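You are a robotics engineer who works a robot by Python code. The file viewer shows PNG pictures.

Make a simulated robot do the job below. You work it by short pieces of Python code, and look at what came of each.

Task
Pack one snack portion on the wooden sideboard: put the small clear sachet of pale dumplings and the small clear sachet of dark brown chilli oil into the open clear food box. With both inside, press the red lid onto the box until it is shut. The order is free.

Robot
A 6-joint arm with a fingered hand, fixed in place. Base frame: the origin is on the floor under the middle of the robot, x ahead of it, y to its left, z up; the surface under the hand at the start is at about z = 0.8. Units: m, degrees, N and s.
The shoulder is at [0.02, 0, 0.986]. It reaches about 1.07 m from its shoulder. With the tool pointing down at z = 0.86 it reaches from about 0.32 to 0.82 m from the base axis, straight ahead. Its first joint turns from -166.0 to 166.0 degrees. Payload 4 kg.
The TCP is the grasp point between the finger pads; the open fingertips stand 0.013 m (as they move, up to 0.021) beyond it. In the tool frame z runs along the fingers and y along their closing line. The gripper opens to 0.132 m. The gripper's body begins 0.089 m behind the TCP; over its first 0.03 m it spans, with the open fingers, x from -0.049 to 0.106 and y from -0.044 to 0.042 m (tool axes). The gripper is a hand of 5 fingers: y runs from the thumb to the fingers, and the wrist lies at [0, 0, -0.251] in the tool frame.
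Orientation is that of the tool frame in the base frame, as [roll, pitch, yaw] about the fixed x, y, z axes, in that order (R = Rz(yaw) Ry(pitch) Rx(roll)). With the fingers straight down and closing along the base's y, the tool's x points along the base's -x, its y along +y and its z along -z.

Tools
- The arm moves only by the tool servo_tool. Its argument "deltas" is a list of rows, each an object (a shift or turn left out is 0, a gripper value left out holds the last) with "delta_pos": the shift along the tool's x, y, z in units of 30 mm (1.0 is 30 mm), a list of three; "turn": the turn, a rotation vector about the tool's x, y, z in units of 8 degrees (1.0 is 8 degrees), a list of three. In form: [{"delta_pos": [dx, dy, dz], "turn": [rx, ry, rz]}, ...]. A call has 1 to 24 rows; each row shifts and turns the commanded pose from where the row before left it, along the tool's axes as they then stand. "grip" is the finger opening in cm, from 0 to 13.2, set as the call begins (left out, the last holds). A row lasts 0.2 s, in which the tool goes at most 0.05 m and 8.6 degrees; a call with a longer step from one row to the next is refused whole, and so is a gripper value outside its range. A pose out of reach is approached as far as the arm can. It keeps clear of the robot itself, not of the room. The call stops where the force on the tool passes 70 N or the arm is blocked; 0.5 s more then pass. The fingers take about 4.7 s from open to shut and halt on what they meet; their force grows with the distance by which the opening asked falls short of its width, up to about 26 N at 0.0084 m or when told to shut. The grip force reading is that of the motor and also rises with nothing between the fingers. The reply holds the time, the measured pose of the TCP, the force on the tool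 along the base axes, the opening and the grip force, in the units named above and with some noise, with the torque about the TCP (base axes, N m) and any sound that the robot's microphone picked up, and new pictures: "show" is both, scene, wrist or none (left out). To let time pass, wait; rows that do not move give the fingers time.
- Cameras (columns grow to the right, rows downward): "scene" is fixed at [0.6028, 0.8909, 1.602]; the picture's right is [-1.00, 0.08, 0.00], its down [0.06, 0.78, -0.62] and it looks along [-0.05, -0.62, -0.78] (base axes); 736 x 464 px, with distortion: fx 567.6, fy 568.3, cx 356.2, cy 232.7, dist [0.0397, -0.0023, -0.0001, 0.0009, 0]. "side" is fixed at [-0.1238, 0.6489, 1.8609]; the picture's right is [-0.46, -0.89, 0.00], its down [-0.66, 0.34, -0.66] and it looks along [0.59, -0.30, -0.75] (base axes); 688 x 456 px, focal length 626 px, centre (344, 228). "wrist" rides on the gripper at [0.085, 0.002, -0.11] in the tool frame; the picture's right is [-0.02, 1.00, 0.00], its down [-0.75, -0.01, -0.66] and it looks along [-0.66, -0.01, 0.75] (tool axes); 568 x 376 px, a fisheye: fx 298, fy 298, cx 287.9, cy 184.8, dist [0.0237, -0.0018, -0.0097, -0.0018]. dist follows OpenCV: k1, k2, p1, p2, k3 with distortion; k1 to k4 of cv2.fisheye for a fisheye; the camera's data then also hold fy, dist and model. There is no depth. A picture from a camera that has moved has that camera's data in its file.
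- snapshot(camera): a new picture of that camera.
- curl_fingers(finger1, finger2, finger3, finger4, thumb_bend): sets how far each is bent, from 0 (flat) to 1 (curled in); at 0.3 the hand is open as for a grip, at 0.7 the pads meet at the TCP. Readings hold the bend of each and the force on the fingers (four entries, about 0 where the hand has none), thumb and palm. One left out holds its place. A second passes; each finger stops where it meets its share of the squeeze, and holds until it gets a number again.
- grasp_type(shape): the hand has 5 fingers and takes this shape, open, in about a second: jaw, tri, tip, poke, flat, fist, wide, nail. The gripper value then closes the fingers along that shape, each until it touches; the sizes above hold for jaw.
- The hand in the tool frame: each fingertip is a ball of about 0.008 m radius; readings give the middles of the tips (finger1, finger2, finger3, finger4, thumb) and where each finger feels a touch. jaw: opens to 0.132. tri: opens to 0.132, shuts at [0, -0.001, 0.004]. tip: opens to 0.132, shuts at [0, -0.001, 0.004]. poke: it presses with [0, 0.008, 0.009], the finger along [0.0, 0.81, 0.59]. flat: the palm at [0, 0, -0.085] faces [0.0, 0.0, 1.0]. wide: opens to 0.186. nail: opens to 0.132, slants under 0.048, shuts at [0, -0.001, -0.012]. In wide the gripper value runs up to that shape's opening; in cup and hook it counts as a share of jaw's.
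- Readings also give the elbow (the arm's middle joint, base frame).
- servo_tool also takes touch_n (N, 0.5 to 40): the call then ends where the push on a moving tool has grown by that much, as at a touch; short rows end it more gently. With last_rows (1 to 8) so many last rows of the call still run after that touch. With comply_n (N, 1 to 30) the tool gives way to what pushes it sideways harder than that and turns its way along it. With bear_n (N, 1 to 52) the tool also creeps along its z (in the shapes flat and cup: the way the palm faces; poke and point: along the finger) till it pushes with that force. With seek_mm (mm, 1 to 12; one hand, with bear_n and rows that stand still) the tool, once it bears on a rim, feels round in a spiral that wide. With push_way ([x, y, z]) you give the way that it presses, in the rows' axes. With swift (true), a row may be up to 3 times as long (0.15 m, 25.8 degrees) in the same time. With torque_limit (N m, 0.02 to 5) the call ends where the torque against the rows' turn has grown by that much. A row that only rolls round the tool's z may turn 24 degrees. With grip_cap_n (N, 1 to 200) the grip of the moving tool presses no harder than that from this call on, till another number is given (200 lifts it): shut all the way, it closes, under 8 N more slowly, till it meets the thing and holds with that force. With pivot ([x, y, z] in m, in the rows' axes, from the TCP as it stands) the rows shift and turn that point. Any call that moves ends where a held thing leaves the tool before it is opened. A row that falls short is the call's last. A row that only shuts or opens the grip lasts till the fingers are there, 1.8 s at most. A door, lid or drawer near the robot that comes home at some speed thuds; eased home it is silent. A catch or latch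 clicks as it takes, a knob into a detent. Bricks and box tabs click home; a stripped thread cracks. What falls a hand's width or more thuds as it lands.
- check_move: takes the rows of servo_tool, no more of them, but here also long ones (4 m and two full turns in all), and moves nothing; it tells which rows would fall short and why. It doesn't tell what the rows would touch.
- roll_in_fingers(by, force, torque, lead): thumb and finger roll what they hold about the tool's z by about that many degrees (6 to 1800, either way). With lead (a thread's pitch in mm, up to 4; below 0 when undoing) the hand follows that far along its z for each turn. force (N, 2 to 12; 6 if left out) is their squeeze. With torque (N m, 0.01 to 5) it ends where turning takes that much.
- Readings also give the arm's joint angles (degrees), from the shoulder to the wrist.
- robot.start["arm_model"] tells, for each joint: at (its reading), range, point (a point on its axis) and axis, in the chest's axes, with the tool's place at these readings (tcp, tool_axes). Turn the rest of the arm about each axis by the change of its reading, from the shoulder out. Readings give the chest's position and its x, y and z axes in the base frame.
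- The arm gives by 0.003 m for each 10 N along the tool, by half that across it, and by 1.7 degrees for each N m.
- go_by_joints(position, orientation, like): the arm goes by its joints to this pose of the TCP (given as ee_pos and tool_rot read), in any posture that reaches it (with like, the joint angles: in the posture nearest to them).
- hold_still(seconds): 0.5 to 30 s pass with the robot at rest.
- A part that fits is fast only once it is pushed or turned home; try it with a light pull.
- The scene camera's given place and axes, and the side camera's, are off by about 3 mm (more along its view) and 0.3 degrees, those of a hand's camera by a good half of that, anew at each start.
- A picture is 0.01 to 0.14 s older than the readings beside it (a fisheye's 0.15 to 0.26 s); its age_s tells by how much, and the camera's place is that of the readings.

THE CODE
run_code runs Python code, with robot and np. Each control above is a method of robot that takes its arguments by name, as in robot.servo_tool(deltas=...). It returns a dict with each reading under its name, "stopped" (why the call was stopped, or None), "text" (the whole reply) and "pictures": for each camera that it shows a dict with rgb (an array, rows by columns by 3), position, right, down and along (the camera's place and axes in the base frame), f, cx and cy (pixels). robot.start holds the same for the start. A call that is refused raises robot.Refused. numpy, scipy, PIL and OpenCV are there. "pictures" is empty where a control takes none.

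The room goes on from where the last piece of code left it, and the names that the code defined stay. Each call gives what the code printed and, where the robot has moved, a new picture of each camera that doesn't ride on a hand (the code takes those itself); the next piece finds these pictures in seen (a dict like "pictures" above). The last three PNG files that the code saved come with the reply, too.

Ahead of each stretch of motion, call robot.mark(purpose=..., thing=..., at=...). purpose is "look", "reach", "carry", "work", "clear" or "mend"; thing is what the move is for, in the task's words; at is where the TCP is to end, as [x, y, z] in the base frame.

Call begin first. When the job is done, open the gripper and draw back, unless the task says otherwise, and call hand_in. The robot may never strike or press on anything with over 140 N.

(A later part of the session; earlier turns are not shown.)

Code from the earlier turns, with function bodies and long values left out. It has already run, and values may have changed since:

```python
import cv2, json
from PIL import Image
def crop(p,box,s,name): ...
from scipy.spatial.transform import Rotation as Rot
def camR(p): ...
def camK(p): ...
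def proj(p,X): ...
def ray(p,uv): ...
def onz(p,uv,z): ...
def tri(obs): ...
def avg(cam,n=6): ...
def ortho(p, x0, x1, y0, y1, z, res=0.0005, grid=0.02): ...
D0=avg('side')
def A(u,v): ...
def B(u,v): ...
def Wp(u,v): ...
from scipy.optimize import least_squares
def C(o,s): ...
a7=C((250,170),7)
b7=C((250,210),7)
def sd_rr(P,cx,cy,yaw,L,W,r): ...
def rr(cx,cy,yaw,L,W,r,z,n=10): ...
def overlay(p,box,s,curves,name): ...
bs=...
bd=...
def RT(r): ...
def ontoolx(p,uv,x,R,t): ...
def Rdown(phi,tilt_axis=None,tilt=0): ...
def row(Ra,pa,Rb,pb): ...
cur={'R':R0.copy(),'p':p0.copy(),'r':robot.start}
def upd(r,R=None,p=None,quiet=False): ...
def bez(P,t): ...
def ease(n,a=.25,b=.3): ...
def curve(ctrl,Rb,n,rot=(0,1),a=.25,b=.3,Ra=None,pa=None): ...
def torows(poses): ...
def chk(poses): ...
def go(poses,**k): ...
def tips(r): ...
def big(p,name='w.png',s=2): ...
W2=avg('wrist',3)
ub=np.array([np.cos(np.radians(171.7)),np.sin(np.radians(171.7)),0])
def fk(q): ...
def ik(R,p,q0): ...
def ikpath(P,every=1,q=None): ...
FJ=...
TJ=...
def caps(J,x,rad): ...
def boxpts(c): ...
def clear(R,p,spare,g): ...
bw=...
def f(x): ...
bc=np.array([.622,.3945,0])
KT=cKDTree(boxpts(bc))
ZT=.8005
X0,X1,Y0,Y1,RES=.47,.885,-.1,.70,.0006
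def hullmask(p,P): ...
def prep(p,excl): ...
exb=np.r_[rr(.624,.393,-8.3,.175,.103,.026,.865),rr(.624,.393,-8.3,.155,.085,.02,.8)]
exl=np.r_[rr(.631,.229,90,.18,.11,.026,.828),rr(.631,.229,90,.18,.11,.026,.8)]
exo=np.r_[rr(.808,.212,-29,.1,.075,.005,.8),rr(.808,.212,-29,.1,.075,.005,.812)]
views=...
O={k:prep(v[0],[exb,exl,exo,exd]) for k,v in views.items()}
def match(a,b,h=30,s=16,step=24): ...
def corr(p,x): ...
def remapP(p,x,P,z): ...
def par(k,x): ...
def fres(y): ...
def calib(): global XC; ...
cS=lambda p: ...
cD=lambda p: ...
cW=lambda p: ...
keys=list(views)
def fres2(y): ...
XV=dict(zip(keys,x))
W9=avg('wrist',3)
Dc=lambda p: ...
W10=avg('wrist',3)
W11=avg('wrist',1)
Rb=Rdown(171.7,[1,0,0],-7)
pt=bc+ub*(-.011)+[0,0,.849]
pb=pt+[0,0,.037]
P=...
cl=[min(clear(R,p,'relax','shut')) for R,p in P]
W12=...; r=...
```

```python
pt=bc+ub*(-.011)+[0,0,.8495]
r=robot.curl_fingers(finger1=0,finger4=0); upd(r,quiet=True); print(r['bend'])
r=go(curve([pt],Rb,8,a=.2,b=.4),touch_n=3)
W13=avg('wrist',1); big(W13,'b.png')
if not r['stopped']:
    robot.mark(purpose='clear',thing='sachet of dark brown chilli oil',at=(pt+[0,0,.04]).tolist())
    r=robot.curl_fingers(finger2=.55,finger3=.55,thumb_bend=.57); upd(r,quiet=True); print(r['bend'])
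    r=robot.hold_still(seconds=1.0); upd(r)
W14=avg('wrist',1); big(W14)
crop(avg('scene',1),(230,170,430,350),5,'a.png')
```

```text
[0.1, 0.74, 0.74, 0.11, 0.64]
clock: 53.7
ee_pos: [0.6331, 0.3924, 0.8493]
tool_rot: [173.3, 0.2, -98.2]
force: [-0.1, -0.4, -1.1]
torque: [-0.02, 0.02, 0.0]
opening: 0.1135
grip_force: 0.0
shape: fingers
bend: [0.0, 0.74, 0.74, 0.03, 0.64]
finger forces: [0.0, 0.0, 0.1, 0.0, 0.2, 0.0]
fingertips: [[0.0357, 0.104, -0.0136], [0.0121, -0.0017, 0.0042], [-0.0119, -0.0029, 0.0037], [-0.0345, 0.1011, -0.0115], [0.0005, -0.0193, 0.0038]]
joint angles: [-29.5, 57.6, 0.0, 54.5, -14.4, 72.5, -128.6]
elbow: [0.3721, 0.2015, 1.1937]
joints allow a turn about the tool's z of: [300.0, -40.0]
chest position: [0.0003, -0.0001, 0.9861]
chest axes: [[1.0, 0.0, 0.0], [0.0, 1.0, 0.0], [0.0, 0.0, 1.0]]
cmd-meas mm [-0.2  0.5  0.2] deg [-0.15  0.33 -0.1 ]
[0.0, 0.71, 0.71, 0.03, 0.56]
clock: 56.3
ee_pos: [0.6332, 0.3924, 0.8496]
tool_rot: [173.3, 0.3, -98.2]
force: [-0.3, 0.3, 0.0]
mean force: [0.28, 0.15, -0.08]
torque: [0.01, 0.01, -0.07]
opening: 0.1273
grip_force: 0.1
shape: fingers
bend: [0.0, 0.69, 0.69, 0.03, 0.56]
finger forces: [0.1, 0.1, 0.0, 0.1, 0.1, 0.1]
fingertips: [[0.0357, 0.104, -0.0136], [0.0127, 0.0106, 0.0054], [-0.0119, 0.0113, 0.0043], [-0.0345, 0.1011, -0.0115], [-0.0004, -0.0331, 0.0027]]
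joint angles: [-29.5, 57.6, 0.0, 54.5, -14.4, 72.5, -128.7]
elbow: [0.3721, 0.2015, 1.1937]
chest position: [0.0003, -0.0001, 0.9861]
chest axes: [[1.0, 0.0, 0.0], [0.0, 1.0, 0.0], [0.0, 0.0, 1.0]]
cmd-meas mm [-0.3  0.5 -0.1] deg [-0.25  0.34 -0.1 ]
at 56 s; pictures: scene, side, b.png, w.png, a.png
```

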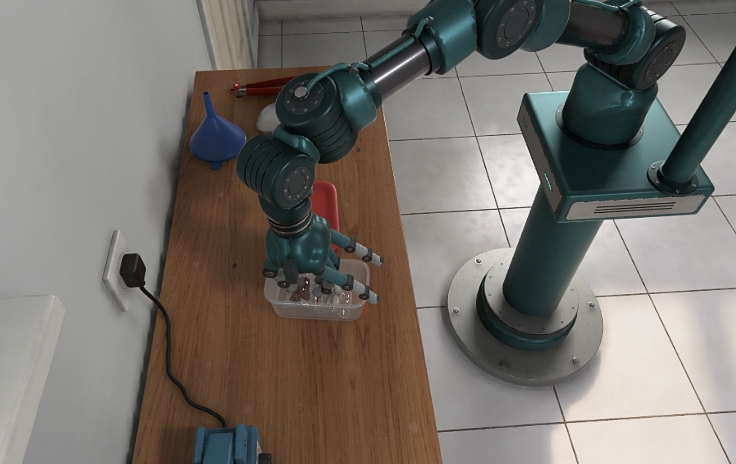

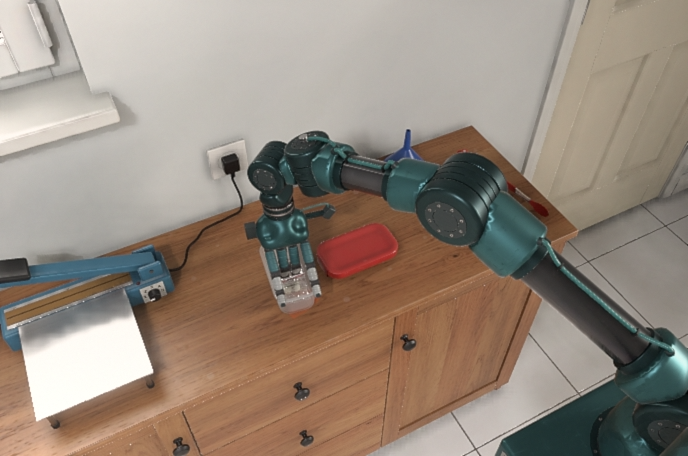

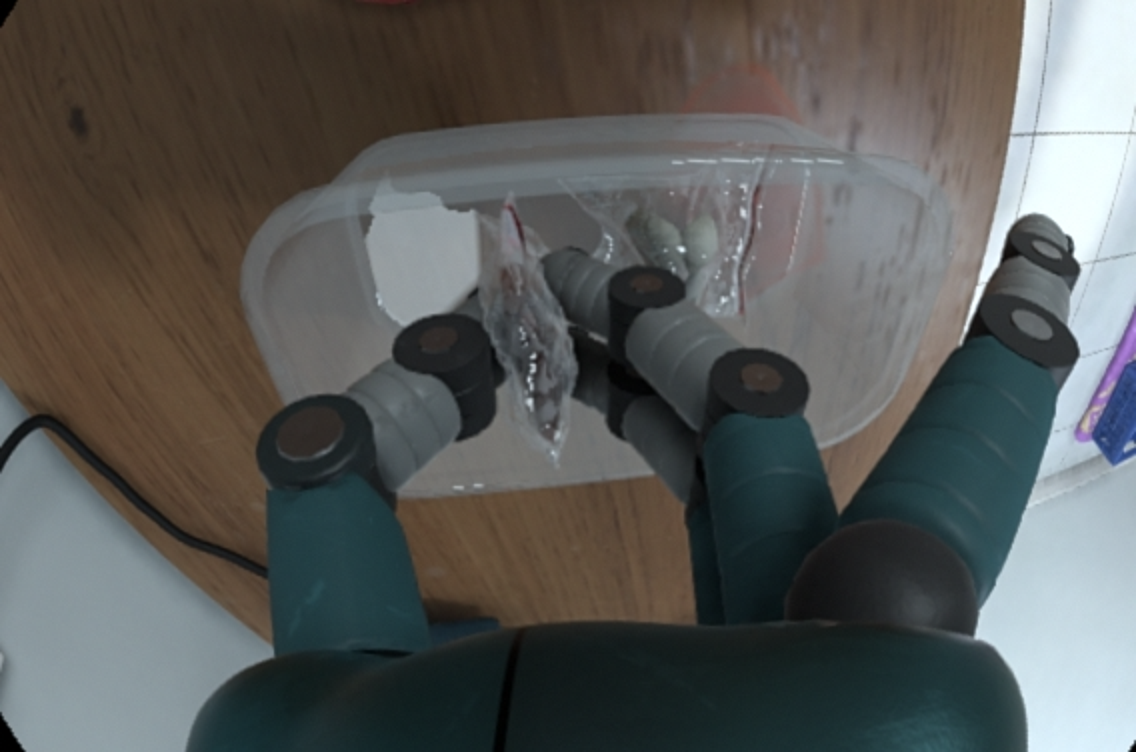

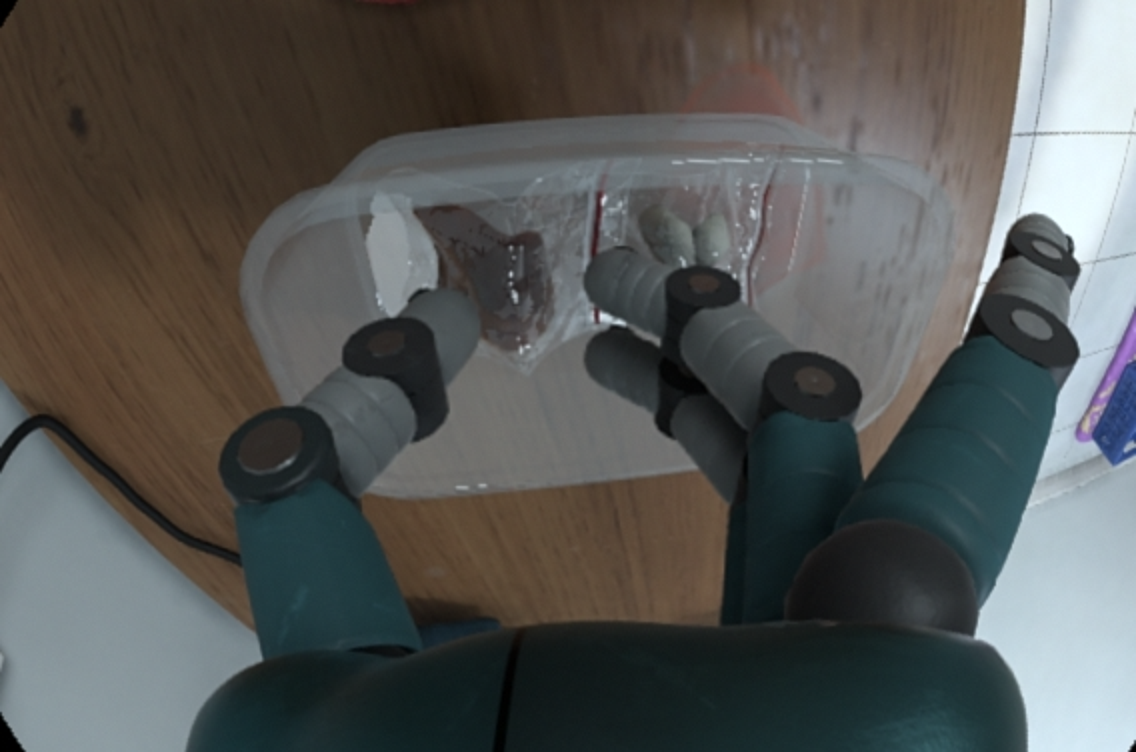

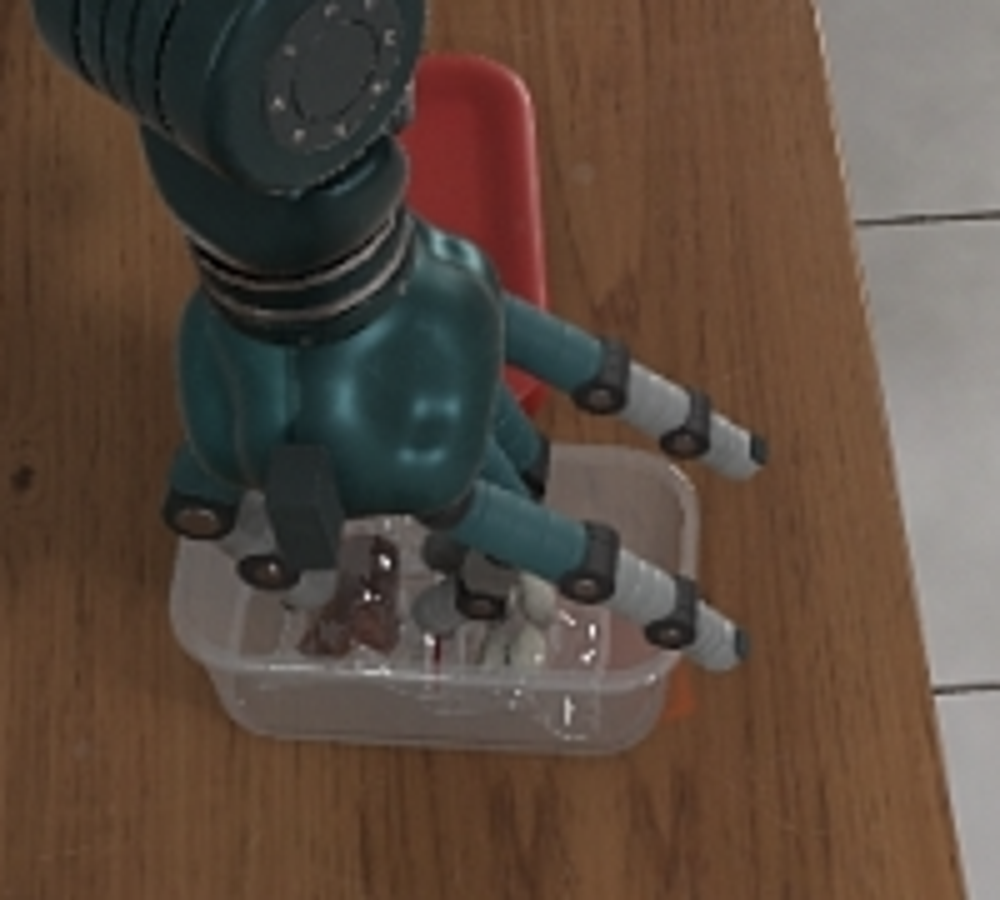

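```python
pl=np.array([.630,.229,0]); Rl=Rdown(179.6)
P=curve([pt+[-.003,0,.085],[.63,.25,.94],pl+[0,0,.872]],Rl,16,rot=(.1,.9),a=.35,b=.3)
cl=[min(clear(R,p,'flat','o4')) for R,p in P]; print(cl); ikpath(P,5)
if chk(P):
    robot.mark(purpose='reach',thing='red lid',at=(pl+[0,0,.82]).tolist())
    r=go(P)
    r=robot.grasp_type(shape='jaw'); upd(r); r15=r
    W15=avg('wrist',4); big(W15)
    S15=avg('scene',4); D15=avg('side',4)
    crop(S15,(250,170,390,330),7,'a.png'); crop(D15,(250,210,410,325),7,'b.png')
```

```text
[8, 11, 16, 19, 22, 28, 35, 45, 55, 66, 77, 86, 90, 92, 92, 92]
0 [0.633 0.393 0.851] [ -29.   58.    0.   54.  -15.   73. -128.] 0.0
5 [0.631 0.362 0.904] [ -28.   51.    0.   59.  -11.   74. -135.] 0.0
10 [0.63  0.264 0.91 ] [ -23.   42.    0.   76.   -1.   63. -154.] 0.0
15 [0.63  0.229 0.872] [ -21.   42.    0.   83.   -0.   55. -159.] 0.0
16 max step 0.020368872035400828 1.2191454403535282
every row is in reach
fingertips at the last pose, as now bent (base frame): [[0.525, 0.193, 0.884], [0.619, 0.216, 0.866], [0.619, 0.24, 0.867], [0.529, 0.263, 0.883], [0.663, 0.227, 0.869]]
clock: 59.9
ee_pos: [0.6308, 0.2283, 0.8721]
tool_rot: [-179.8, 0.1, -90.4]
force: [-0.7, 0.2, -0.1]
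torque: [-0.02, -0.02, -0.02]
opening: 0.1273
grip_force: 0.1
shape: fingers
bend: [0.0, 0.55, 0.55, 0.03, 0.56]
finger forces: [0.0, 0.0, 0.0, 0.1, 0.0, 0.0]
fingertips: [[0.0357, 0.104, -0.0136], [0.0121, 0.0333, 0.0049], [-0.0122, 0.0327, 0.005], [-0.0345, 0.1011, -0.0115], [-0.0004, -0.0331, 0.0027]]
joint angles: [-20.5, 42.1, 0.0, 83.0, 0.0, 54.6, -159.1]
elbow: [0.3312, 0.1185, 1.2952]
joints allow a turn about the tool's z of: [330.0, -10.0]
chest position: [0.0003, -0.0001, 0.9861]
chest axes: [[1.0, 0.0, 0.0], [0.0, 1.0, 0.0], [0.0, 0.0, 1.0]]
cmd-meas mm [-0.8  0.7 -0.1] deg [-0.1  0.2  0. ]
clock: 60.8
ee_pos: [0.6309, 0.2282, 0.872]
tool_rot: [-179.8, 0.1, -90.5]
force: [-0.1, -0.3, 0.1]
torque: [-0.01, -0.02, -0.01]
opening: 0.1315
grip_force: 0.0
shape: jaw
bend: [0.29, 0.32, 0.32, 0.29, 0.31]
finger forces: [0.0, 0.0, 0.1, 0.1, 0.0, 0.0]
fingertips: [[0.035, 0.074, 0.0051], [0.0119, 0.0708, 0.0051], [-0.0116, 0.0706, 0.0058], [-0.0354, 0.0748, 0.0057], [-0.0007, -0.0702, 0.0053]]
joint angles: [-20.5, 42.2, 0.0, 83.0, 0.1, 54.6, -159.1]
elbow: [0.3379, 0.1183, 1.2958]
chest position: [0.0003, -0.0001, 0.9861]
chest axes: [[1.0, 0.0, 0.0], [0.0, 1.0, 0.0], [0.0, 0.0, 1.0]]
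cmd-meas mm [-0.9  0.8  0. ] deg [-0.1  0.2  0.1]
at 61 s; pictures: scene, side, w.png, a.png, b.png
```

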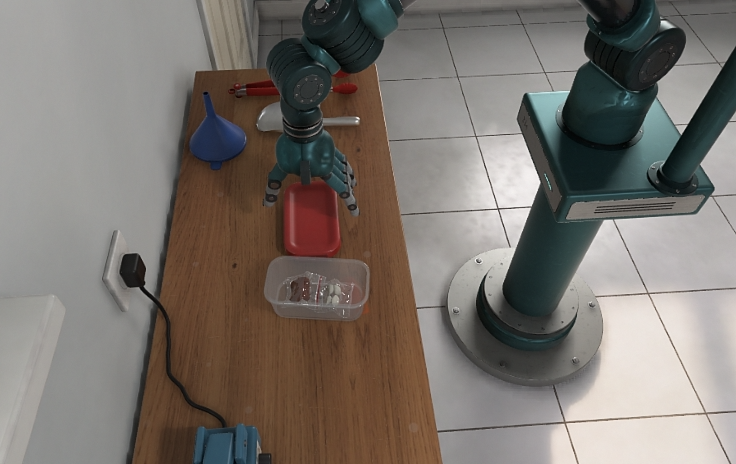

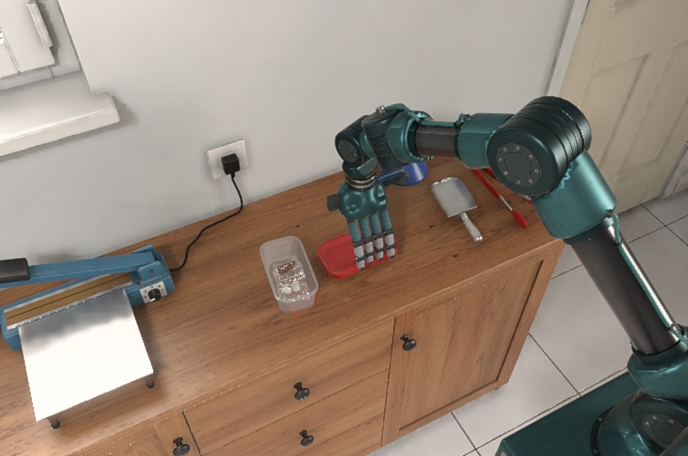

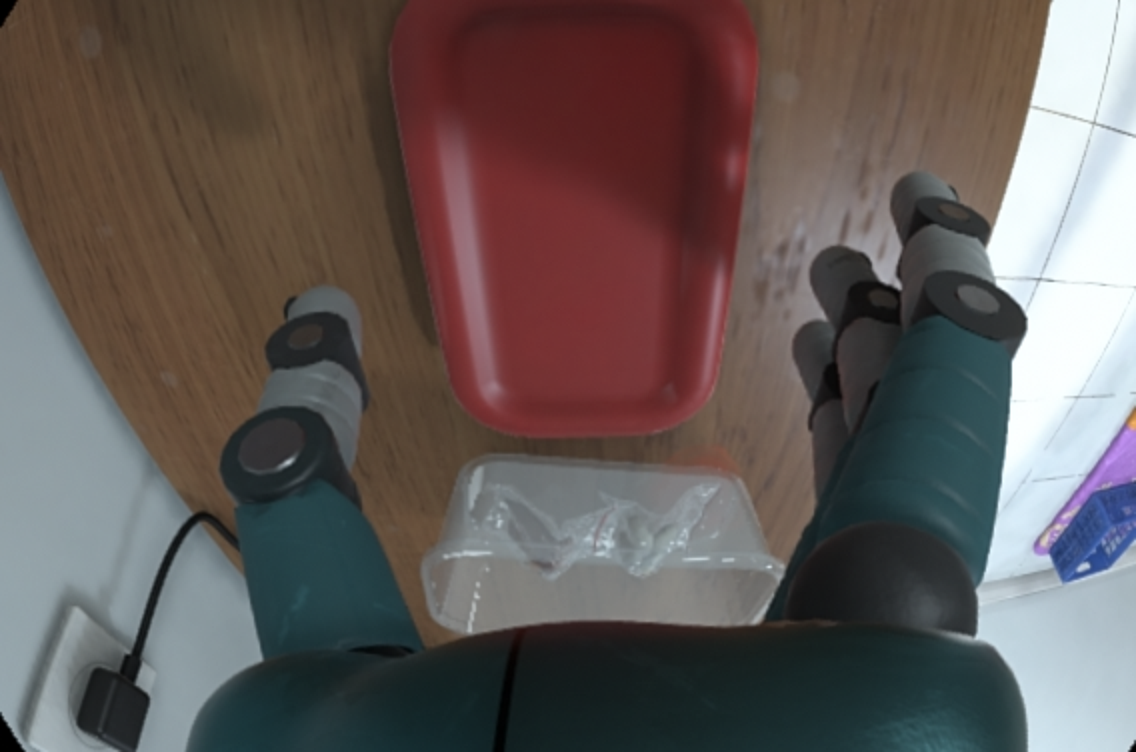

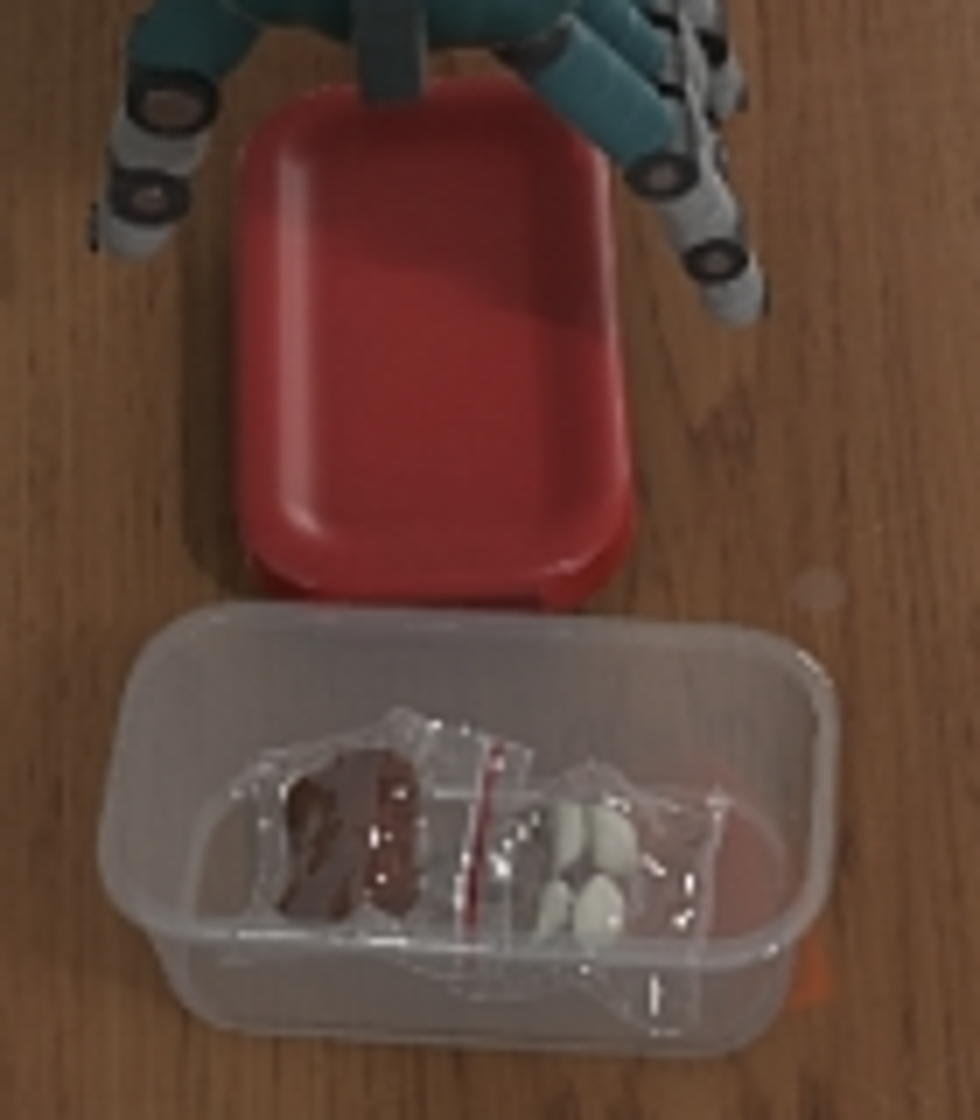

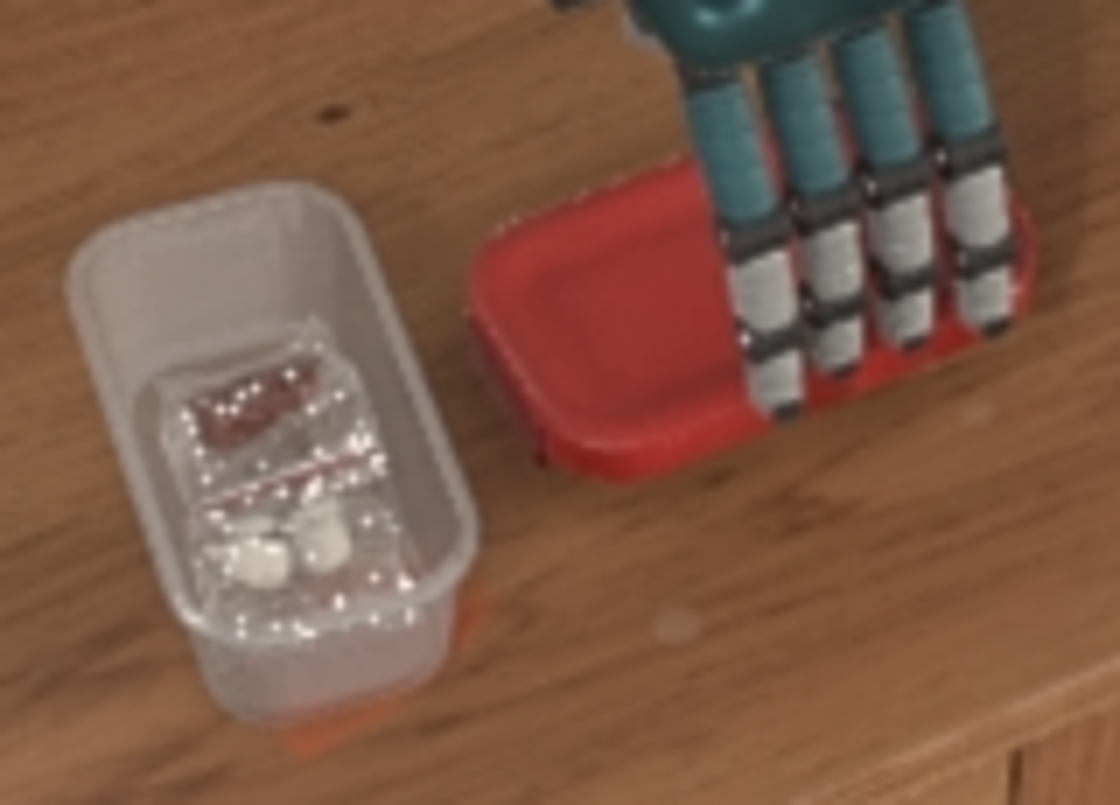

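```python
def register(name,p,excl,refs=('S','D','W0','W4','W5','W8')):
    views[name]=(p,None); O[name]=prep(p,excl); M={}
    for a in refs:
        m=match(a,name,h=26,step=16)
        if len(m)>2: M[a]=tuple(np.array(x) for x in zip(*m))
    sc=np.array([.005]*3+[.005]*3)
    def f(y):
        out=[y*.5]
        for a,(Pa,Pb,Wt) in M.items():
            e=(remapP(views[a][0],XV[a],Pa,ZT)-remapP(p,y*sc,Pb,ZT))[:,:2]/RES
            out.append(np.einsum('nij,nj->ni',Wt,e).ravel()*2*min(1,np.sqrt(50/len(Pa))))
        return np.concatenate(out)
    s=least_squares(f,np.zeros(6),loss='soft_l1'); xx=XV[name]=s.x*sc; Rc=camR(p)
    print(name,{a:len(v[0]) for a,v in M.items()},'rms %.2f'%np.sqrt((s.fun**2).mean()),'base dpos',(Rc.T@xx[:3]*1000).round(1),'drot',np.degrees(Rc.T@xx[3:]).round(2))
    return corr(p,xx)
V={k:corr(views[k][0],XV[k]) for k in keys}
V['W15']=register('W15',W15,[exb,exl]); V['W9']=register('W9',W9,[exb,exl,exo],refs=('S','D','W0','W15')); V['W10']=register('W10',W10,[exb,exl,exo],refs=('S','D','W0','W15','W9'))
V['W14']=register('W14',W14,[exb,exl]); V['W12']=register('W12',W12,[exb,exl])
def redness(p):
    rgb=cv2.GaussianBlur(p['rgb'].astype(np.float32),(0,0),.6); R_,G_,B_=rgb.transpose(2,0,1)
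    return (R_-2*G_+B_)/(R_+G_+B_+10)
def redcontour(p,th=.14,s=4):
    m=cv2.resize(redness(p),None,fx=s,fy=s,interpolation=cv2.INTER_CUBIC)>th
    cs,_=cv2.findContours(m.astype(np.uint8),cv2.RETR_EXTERNAL,cv2.CHAIN_APPROX_NONE)
    c=max(cs,key=cv2.contourArea)[:,0,:]; return (c+.5)/s-.5
ims=[]
for k,bx,s in [('S',(270,170,350,270),5),('D',(305,205,405,305),5),('W0',(255,60,405,185),4),('W15',(180,0,400,250),2),('W4',(0,170,125,295),4),('W10',(468,0,568,250),2)]:
    im=overlay(V[k],bx,s,[],None); c=(redcontour(V[k])-bx[:2]+.5)*s-.5
    for q in c[::6]: cv2.circle(im,(int(round(q[0])),int(round(q[1]))),0,(0,255,0),-1)
    ims.append(im)
Image.fromarray(np.hstack(ims[:3])).save('a.png'); Image.fromarray(np.hstack(ims[3:])).save('b.png')
g=lambda p:(255*(p['rgb']/255.)**.7).astype(np.uint8)
im1=np.array(Image.fromarray(g(D0)).crop((308,235,358,290)).resize((600,660),Image.BICUBIC)); im2=np.array(Image.fromarray(g(W2)).crop((0,220,100,330)).resize((600,660),Image.BICUBIC))
Image.fromarray(np.hstack([im1,im2])).save('w.png')
```

```text
W15 {'S': 81, 'D': 71, 'W0': 62, 'W8': 17} rms 0.28 base dpos [ 3.6 -3.   1.3] drot [-0.06  0.03  0.11]
W9 {'S': 155, 'D': 145, 'W0': 68, 'W15': 62} rms 0.36 base dpos [ 4.5 -2.9  5.7] drot [-0.12  0.11  0.07]
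W10 {'S': 125, 'D': 126, 'W0': 63, 'W15': 56, 'W9': 119} rms 0.32 base dpos [ 3.2 -3.8  0.5] drot [0.02 0.15 0.15]
W14 {'S': 163, 'D': 147, 'W0': 108, 'W4': 47, 'W5': 200, 'W8': 206} rms 0.30 base dpos [ 4.5 -3.3  4.6] drot [-0.11  0.03  0.06]
W12 {'S': 271, 'D': 277, 'W0': 172, 'W4': 67, 'W5': 252, 'W8': 303} rms 0.24 base dpos [ 4.5 -3.7  3.2] drot [-0.22  0.13  0.07]
at 61 s; pictures: a.png, b.png, w.png
```

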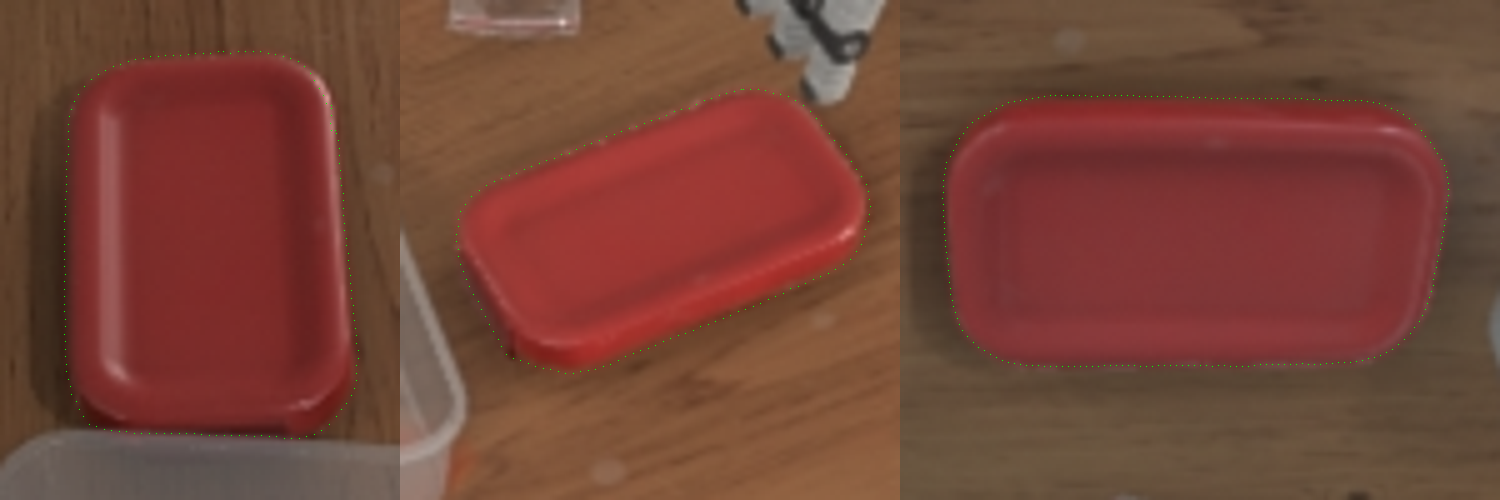

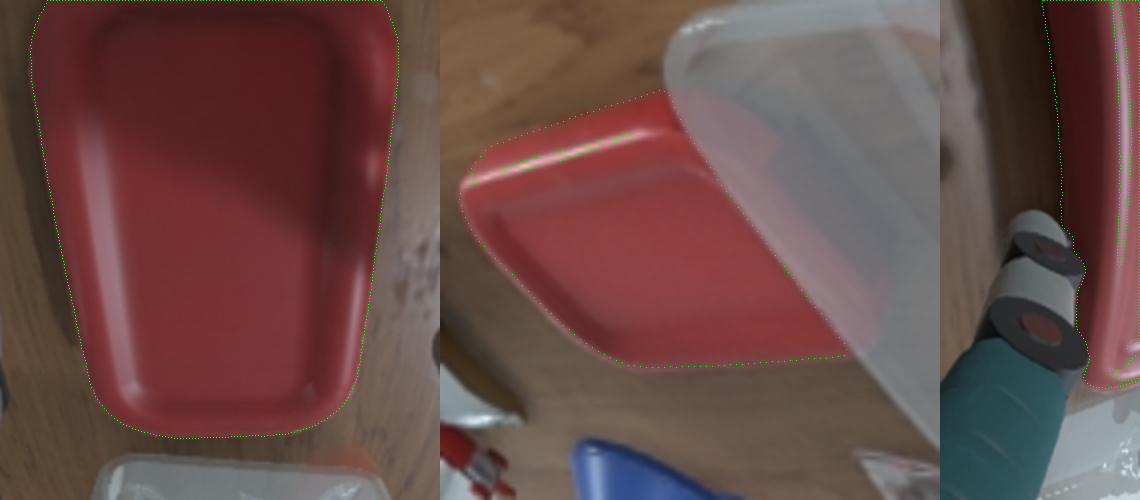

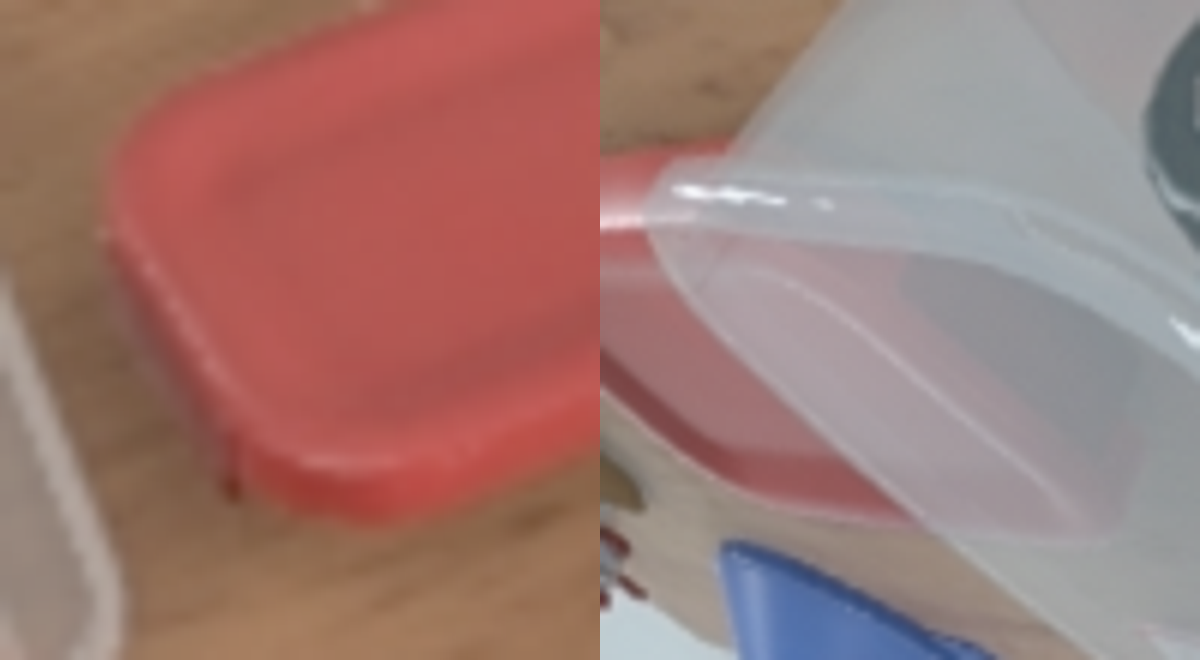

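```python
from scipy.spatial import ConvexHull
def rays(p,uv):
    uv=np.array(uv,float).reshape(-1,1,2); m=p.get('model')
    if m=='fisheye': n=cv2.fisheye.undistortPoints(uv,camK(p),np.array(p['dist'],float))
    elif m=='radial': n=cv2.undistortPoints(uv,camK(p),np.array(p['dist'],float))
    else: n=cv2.undistortPoints(uv,camK(p),None)
    d=np.c_[n[:,0,:],np.ones(len(n))]@camR(p); return d/np.linalg.norm(d,axis=1)[:,None]
def rr0(L,W,r,z,n=9):
    return np.array([[sx*(L/2-r)+r*np.cos(a),sy*(W/2-r)+r*np.sin(a),z] for i,(sx,sy) in enumerate([(1,1),(-1,1),(-1,-1),(1,-1)]) for a in np.linspace(0,np.pi/2,n)+i*np.pi/2])
def lidmodel(L,W,r,h,e):
    return np.concatenate([rr0(L,W,r,-h)]+[rr0(L-2*e*(1-np.cos(a)),W-2*e*(1-np.cos(a)),r-e*(1-np.cos(a)),-e+e*np.sin(a)) for a in np.linspace(0,np.pi/2,4)])
def silres(p,M,D):
    o=np.array(p['position']); c=M.mean(0)-o; dist=np.linalg.norm(c); c/=dist
    u=np.cross(c,[.3,.9,.1]); u/=np.linalg.norm(u); Bm=np.stack([u,np.cross(c,u),c])
    m=(M-o)@Bm.T; d=D@Bm.T; h=ConvexHull(m[:,:2]/m[:,2:])
    return ((d[:,:2]/d[:,2:])@h.equations[:,:2].T+h.equations[:,2]).max(1)*dist*1000
def sub(c,n=70): return c[np.linspace(0,len(c)-1,n).astype(int)]
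obs={}
c=redcontour(V['S'],.22); obs['S']=sub(c[c[:,1]<253])
c=redcontour(V['D'],.2); obs['D']=sub(c[~((c[:,0]<330)&(c[:,1]>253))])
obs['W0']=sub(redcontour(V['W0'],.17))
c=redcontour(V['W15'],.17); obs['W15']=sub(c[c[:,1]>3])
c=redcontour(V['W4'],.17); obs['W4']=sub(c[((c[:,0]<52)&~((c[:,1]>200+(52-c[:,0])*.3)&(c[:,1]<220)))|((c[:,1]>257)&(c[:,0]<95))|((c[:,1]>225)&(c[:,0]<60))],40)
c=redcontour(V['W10'],.17); obs['W10']=sub(c[(c[:,1]>3)&(c[:,1]<100)&(c[:,0]<533)],20)
OD={k:rays(V[k],v) for k,v in obs.items()}
wt={'S':1,'D':.8,'W0':1,'W15':2,'W4':1,'W10':1.5}
def lidM(x): return lidmodel(*x[4:9])@Rot.from_euler('z',x[3],degrees=True).as_matrix().T+x[:3]
def f(x): return np.concatenate([silres(V[k],lidM(x),OD[k])*wt[k] for k in OD]+[[(x[8]-.004)*500]])
s=least_squares(f,[.633,.228,.826,89.6,.172,.098,.028,.018,.004],x_scale=[.001,.001,.001,.5,.001,.001,.001,.001,.001],loss='soft_l1',f_scale=.5); LX=s.x
np.set_printoptions(suppress=True); print('lid',LX.round(4))
for k in OD: e=silres(V[k],lidM(LX),OD[k]); print(k,e.mean().round(2),e.std().round(2))
bw14=[(241,290),(250,245),(275,208),(320,186),(860,153),(910,165),(945,205),(951,250),(935,320),(900,395),(870,424),(250,335),(285,400),(390,497),(500,494),(600,484),(680,472)]
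bw12=[(290,225),(298,180),(325,146),(365,130),(810,108),(850,125),(873,170),(870,240),(853,300),(825,345),(297,275),(320,340),(340,372)]
bw8=[(210,215),(218,175),(250,146),(295,133),(740,110),(780,140),(797,190),(793,250),(225,285),(255,350),(430,398),(550,393),(660,386)]
OB={'S':rays(V['S'],[a7(*q) for q in bs]),'D':rays(V['D'],[b7(*q) for q in bd]),'W5':rays(V['W5'],[Wp(*q) for q in bw[:3]+bw[6:]]),'W14':rays(V['W14'],[Wp(*q) for q in bw14]),'W12':rays(V['W12'],[Wp(*q) for q in bw12]),'W8':rays(V['W8'],[Wp(*q) for q in bw8])}
def f(x): return np.concatenate([silres(V[k],lidM(x),OB[k])*(1 if k in 'SD' else 1.5) for k in OB]+[[(x[8]-.001)*2000,(x[7]-.004)*500]])
s=least_squares(f,[.626,.391,.862,-8.3,.162,.09,.025,.004,.001],x_scale=[.001,.001,.001,.5,.001,.001,.001,.001,.001],loss='soft_l1',f_scale=.5); BX=s.x
print('box',BX.round(4))
for k in OB: e=silres(V[k],lidM(BX),OB[k]); print(k,e.mean().round(2),e.std().round(2))
```

```text
lid [ 0.634   0.2267  0.8243 90.0696  0.1706  0.0968  0.0302  0.0154 -0.0003]
S -1.04 1.53
D 0.08 0.41
W0 0.06 0.32
W15 0.09 0.22
W4 -0.81 1.95
W10 -0.06 0.29
box [ 0.6261  0.3908  0.8616 -8.2746  0.1642  0.0912  0.0281  0.003   0.0011]
S -0.47 0.54
D -0.42 0.55
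W5 0.2 0.62
W14 -0.07 0.75
W12 0.23 0.67
W8 0.28 0.57
at 61 s; pictures: none, as the robot has not moved
```

```python
pl=np.array([.6293,.2288,.8215]); Rl=Rdown(180.0)
robot.mark(purpose='reach',thing='red lid',at=pl.tolist())
P=curve([pl+[0,0,.02],pl],Rl,7,a=.3,b=.5)
if chk(P):
    r=go(P,grip=11.4,grip_cap_n=22)
    if not r['stopped'] and max(r['finger forces'])<1:
        r=go([(cur['R'],cur['p'])]*2,grip=0); r16=r
W16=avg('wrist',3); big(W16)
S16=avg('scene',3); crop(S16,(250,140,390,300),7,'a.png'); print(tips(r).round(4))
```

```text
7 max step 0.011917221212989803 0.09438202247190998
every row is in reach
fingertips at the last pose, as now bent (base frame): [[0.554, 0.193, 0.815], [0.558, 0.216, 0.815], [0.558, 0.24, 0.815], [0.554, 0.263, 0.816], [0.7, 0.228, 0.816]]
clock: 62.5
ee_pos: [0.6277, 0.227, 0.8199]
tool_rot: [-179.8, -0.1, -90.0]
force: [0.2, -0.1, 0.7]
torque: [-0.02, 0.01, 0.01]
opening: 0.1126
grip_force: 0.1
shape: jaw
bend: [0.36, 0.35, 0.35, 0.36, 0.36]
finger forces: [0.0, 0.1, 0.0, 0.0, 0.0, 0.0]
fingertips: [[0.035, 0.0649, 0.0053], [0.0116, 0.0645, 0.0053], [-0.0114, 0.0656, 0.0052], [-0.0346, 0.0653, 0.0049], [-0.0006, -0.0672, 0.0027]]
joint angles: [-20.6, 45.5, 0.0, 85.4, 0.0, 49.0, -159.5]
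elbow: [0.3511, 0.1256, 1.2752]
joints allow a turn about the tool's z of: [330.0, -10.0]
chest position: [0.0003, -0.0001, 0.9861]
chest axes: [[1.0, 0.0, 0.0], [0.0, 1.0, 0.0], [0.0, 0.0, 1.0]]
cmd-meas mm [1.6 1.8 1.6] deg [ 0.1  0.2 -0. ]
clock: 64.7
ee_pos: [0.6277, 0.227, 0.82]
tool_rot: [-179.8, -0.1, -90.0]
force: [0.8, -0.5, 0.0]
mean force: [0.19, -0.04, 0.03]
torque: [0.01, 0.0, -0.01]
opening: 0.0866
grip_force: 22.3
shape: jaw
bend: [0.44, 0.44, 0.44, 0.44, 0.42]
finger forces: [5.8, 6.1, 6.0, 5.7, 23.3, 0.0]
fingertips: [[0.035, 0.0505, 0.0049], [0.0118, 0.05, 0.0051], [-0.0122, 0.0501, 0.005], [-0.0354, 0.0503, 0.0046], [-0.0002, -0.0594, 0.0028]]
touch: [[0.0345, 0.0443, 0.0056], [0.0123, 0.0448, 0.0049], [-0.0128, 0.0449, 0.005], [-0.0349, 0.0445, 0.0048], [0.0002, -0.0529, -0.0007]]
joint angles: [-20.6, 45.5, 0.0, 85.4, 0.0, 49.0, -159.5]
elbow: [0.3511, 0.1256, 1.2752]
joints allow a turn about the tool's z of: [330.0, -10.0]
chest position: [0.0003, -0.0001, 0.9861]
chest axes: [[1.0, 0.0, 0.0], [0.0, 1.0, 0.0], [0.0, 0.0, 1.0]]
cmd-meas mm [1.6 1.8 1.5] deg [ 0.1  0.2 -0. ]
[[0.5772 0.192  0.815 ]
 [0.5777 0.2152 0.8147]
 [0.5776 0.2392 0.8148]
 [0.5774 0.2624 0.8152]
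 [0.6871 0.2272 0.8174]]
at 65 s; pictures: scene, side, w.png, a.png
```

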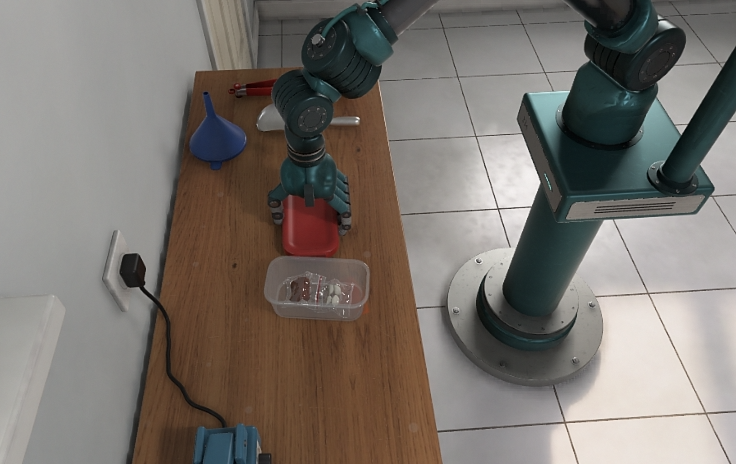

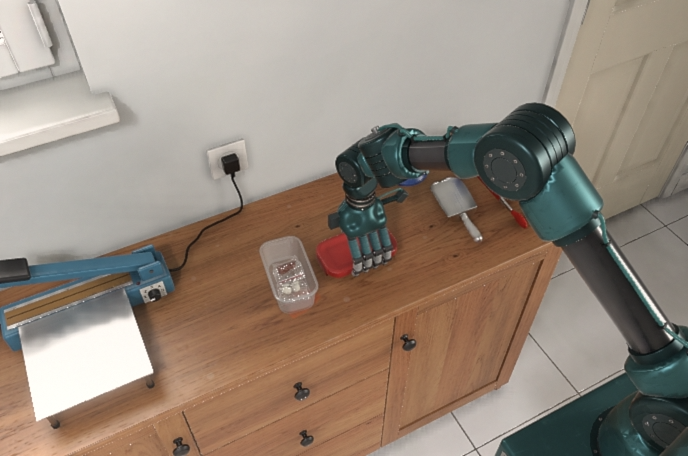

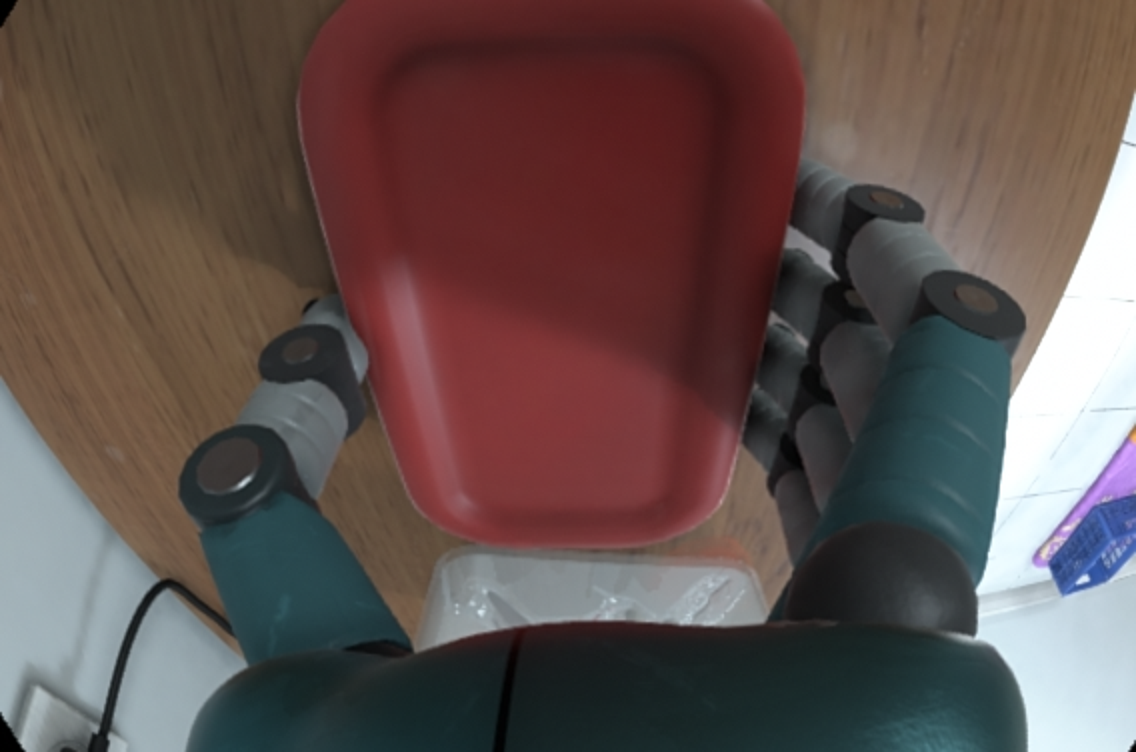

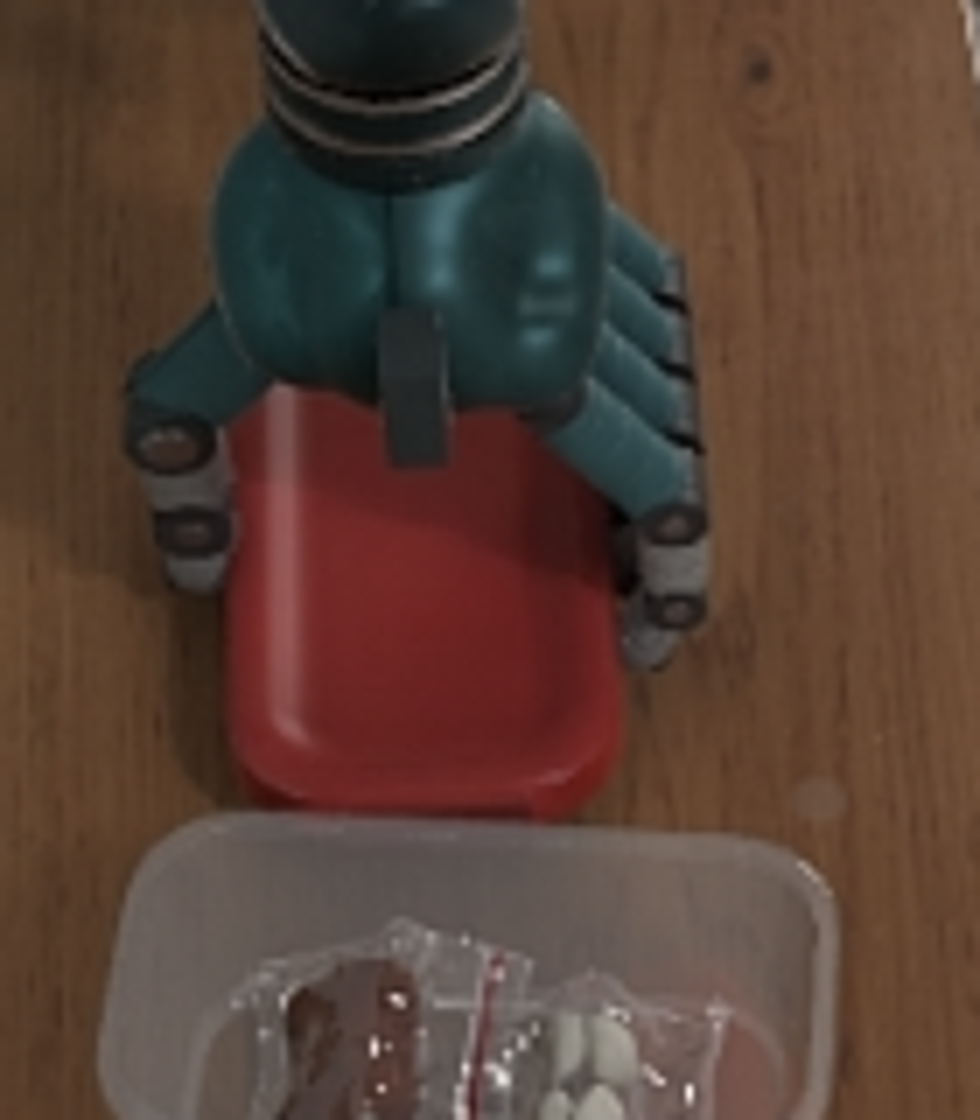

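```python
V['W16']=register('W16',W16,[exb,exl],refs=('S','D','W0','W15'))
cur['p']=np.array(r16['ee_pos'])
pz=np.array([.6210,.3967,0]); Rz=Rdown(81.7)
def curve2(ctrl,Rb,n,rot):
    P=curve(ctrl,Rb,n,a=.25,b=.35); Ra=cur['R']; rv=Rot.from_matrix(Ra.T@Rb).as_rotvec()
    u=np.r_[np.zeros(rot[0]),ease(rot[1]-rot[0],.15,.2),np.ones(n-rot[1])]
    return [(Ra@Rot.from_rotvec(rv*ui).as_matrix(),p) for (R,p),ui in zip(P,u)]
P=curve2([cur['p']+[0,0,.09],cur['p']+[0,0,.12],pz+[0,0,.92],pz+[0,0,.925],pz+[0,0,.891]],Rz,24,(5,21))
LM=np.r_[rr(0,0,0,.171,.097,.03,.011,n=5),[[sx*.087,y,.02] for sx in(-1,1) for y in np.linspace(-.025,.025,9)]]+[-.0013,-.0042,0]
cl=[round(KT.query(LM@R.T+p)[0].min()*1000) for R,p in P]; print(cl); ikpath(P,4)
if chk(P) and min(cl)>7:
    robot.mark(purpose='carry',thing='red lid',at=(pz+[0,0,.865]).tolist())
    r=go(P); r17=r
    W17=avg('wrist',3); big(W17); S17=avg('scene',4); D17=avg('side',4)
    crop(S17,(245,210,395,335),7,'a.png'); crop(D17,(235,200,355,325),7,'b.png')
```

```text
W16 {'S': 85, 'D': 77, 'W0': 66, 'W15': 157} rms 0.20 base dpos [ 3.3 -2.7  1. ] drot [-0.05 -0.11  0.09]
[40, 40, 39, 37, 35, 29, 24, 20, 23, 29, 34, 37, 39, 40, 39, 38, 37, 34, 30, 24, 18, 14, 11, 11]
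0 [0.628 0.227 0.821] [ -20.   45.    0.   85.   -0.   49. -160.] 0.0
4 [0.628 0.228 0.852] [ -21.   43.    0.   84.   -0.   52. -159.] 0.0
8 [0.627 0.252 0.904] [ -23.   41.    0.   80.   -0.   59. -136.] 0.0
12 [0.624 0.31  0.921] [ -27.   43.    0.   73.   -0.   64. -102.] 0.0
16 [0.622 0.369 0.919] [-32.  47.   0.  65.  -0.  68. -68.] 0.0
20 [0.621 0.396 0.899] [-33.  50.   0.  62.  -0.  68. -48.] 0.0
23 [0.621 0.397 0.891] [-33.  50.   0.  63.  -0.  67. -48.] 0.0
24 max step 0.01529260972056613 7.424704956727006
every row is in reach
fingertips at the last pose, as now bent (base frame): [[0.595, 0.451, 0.888], [0.617, 0.448, 0.888], [0.641, 0.445, 0.888], [0.664, 0.441, 0.888], [0.614, 0.338, 0.89]]
clock: 69.8
ee_pos: [0.6232, 0.397, 0.8929]
tool_rot: [179.9, 0.3, 171.8]
force: [0.4, 0.4, 0.2]
torque: [0.01, 0.0, -0.02]
opening: 0.0867
grip_force: 21.8
shape: jaw
bend: [0.44, 0.44, 0.44, 0.44, 0.42]
finger forces: [5.7, 6.0, 6.0, 5.8, 23.7, 0.0]
fingertips: [[0.035, 0.0505, 0.0049], [0.0118, 0.05, 0.0051], [-0.0122, 0.0501, 0.005], [-0.0354, 0.0503, 0.0046], [-0.0002, -0.0594, 0.0028]]
touch: [[0.0352, 0.0448, 0.0053], [0.0118, 0.0453, 0.0051], [-0.012, 0.0451, 0.0056], [-0.0354, 0.0449, 0.0051], [-0.0002, -0.0529, -0.0007]]
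joint angles: [-33.5, 50.2, 0.0, 62.6, 0.3, 66.9, -48.6]
elbow: [0.3321, 0.206, 1.2452]
joints allow a turn about the tool's z of: [220.0, -120.0]
chest position: [0.0003, -0.0001, 0.9861]
chest axes: [[1.0, 0.0, 0.0], [0.0, 1.0, 0.0], [0.0, 0.0, 1.0]]
cmd-meas mm [-2.2 -0.3 -1.9] deg [-0.06  0.31 -0.1 ]
at 70 s; pictures: scene, side, w.png, a.png, b.png
```

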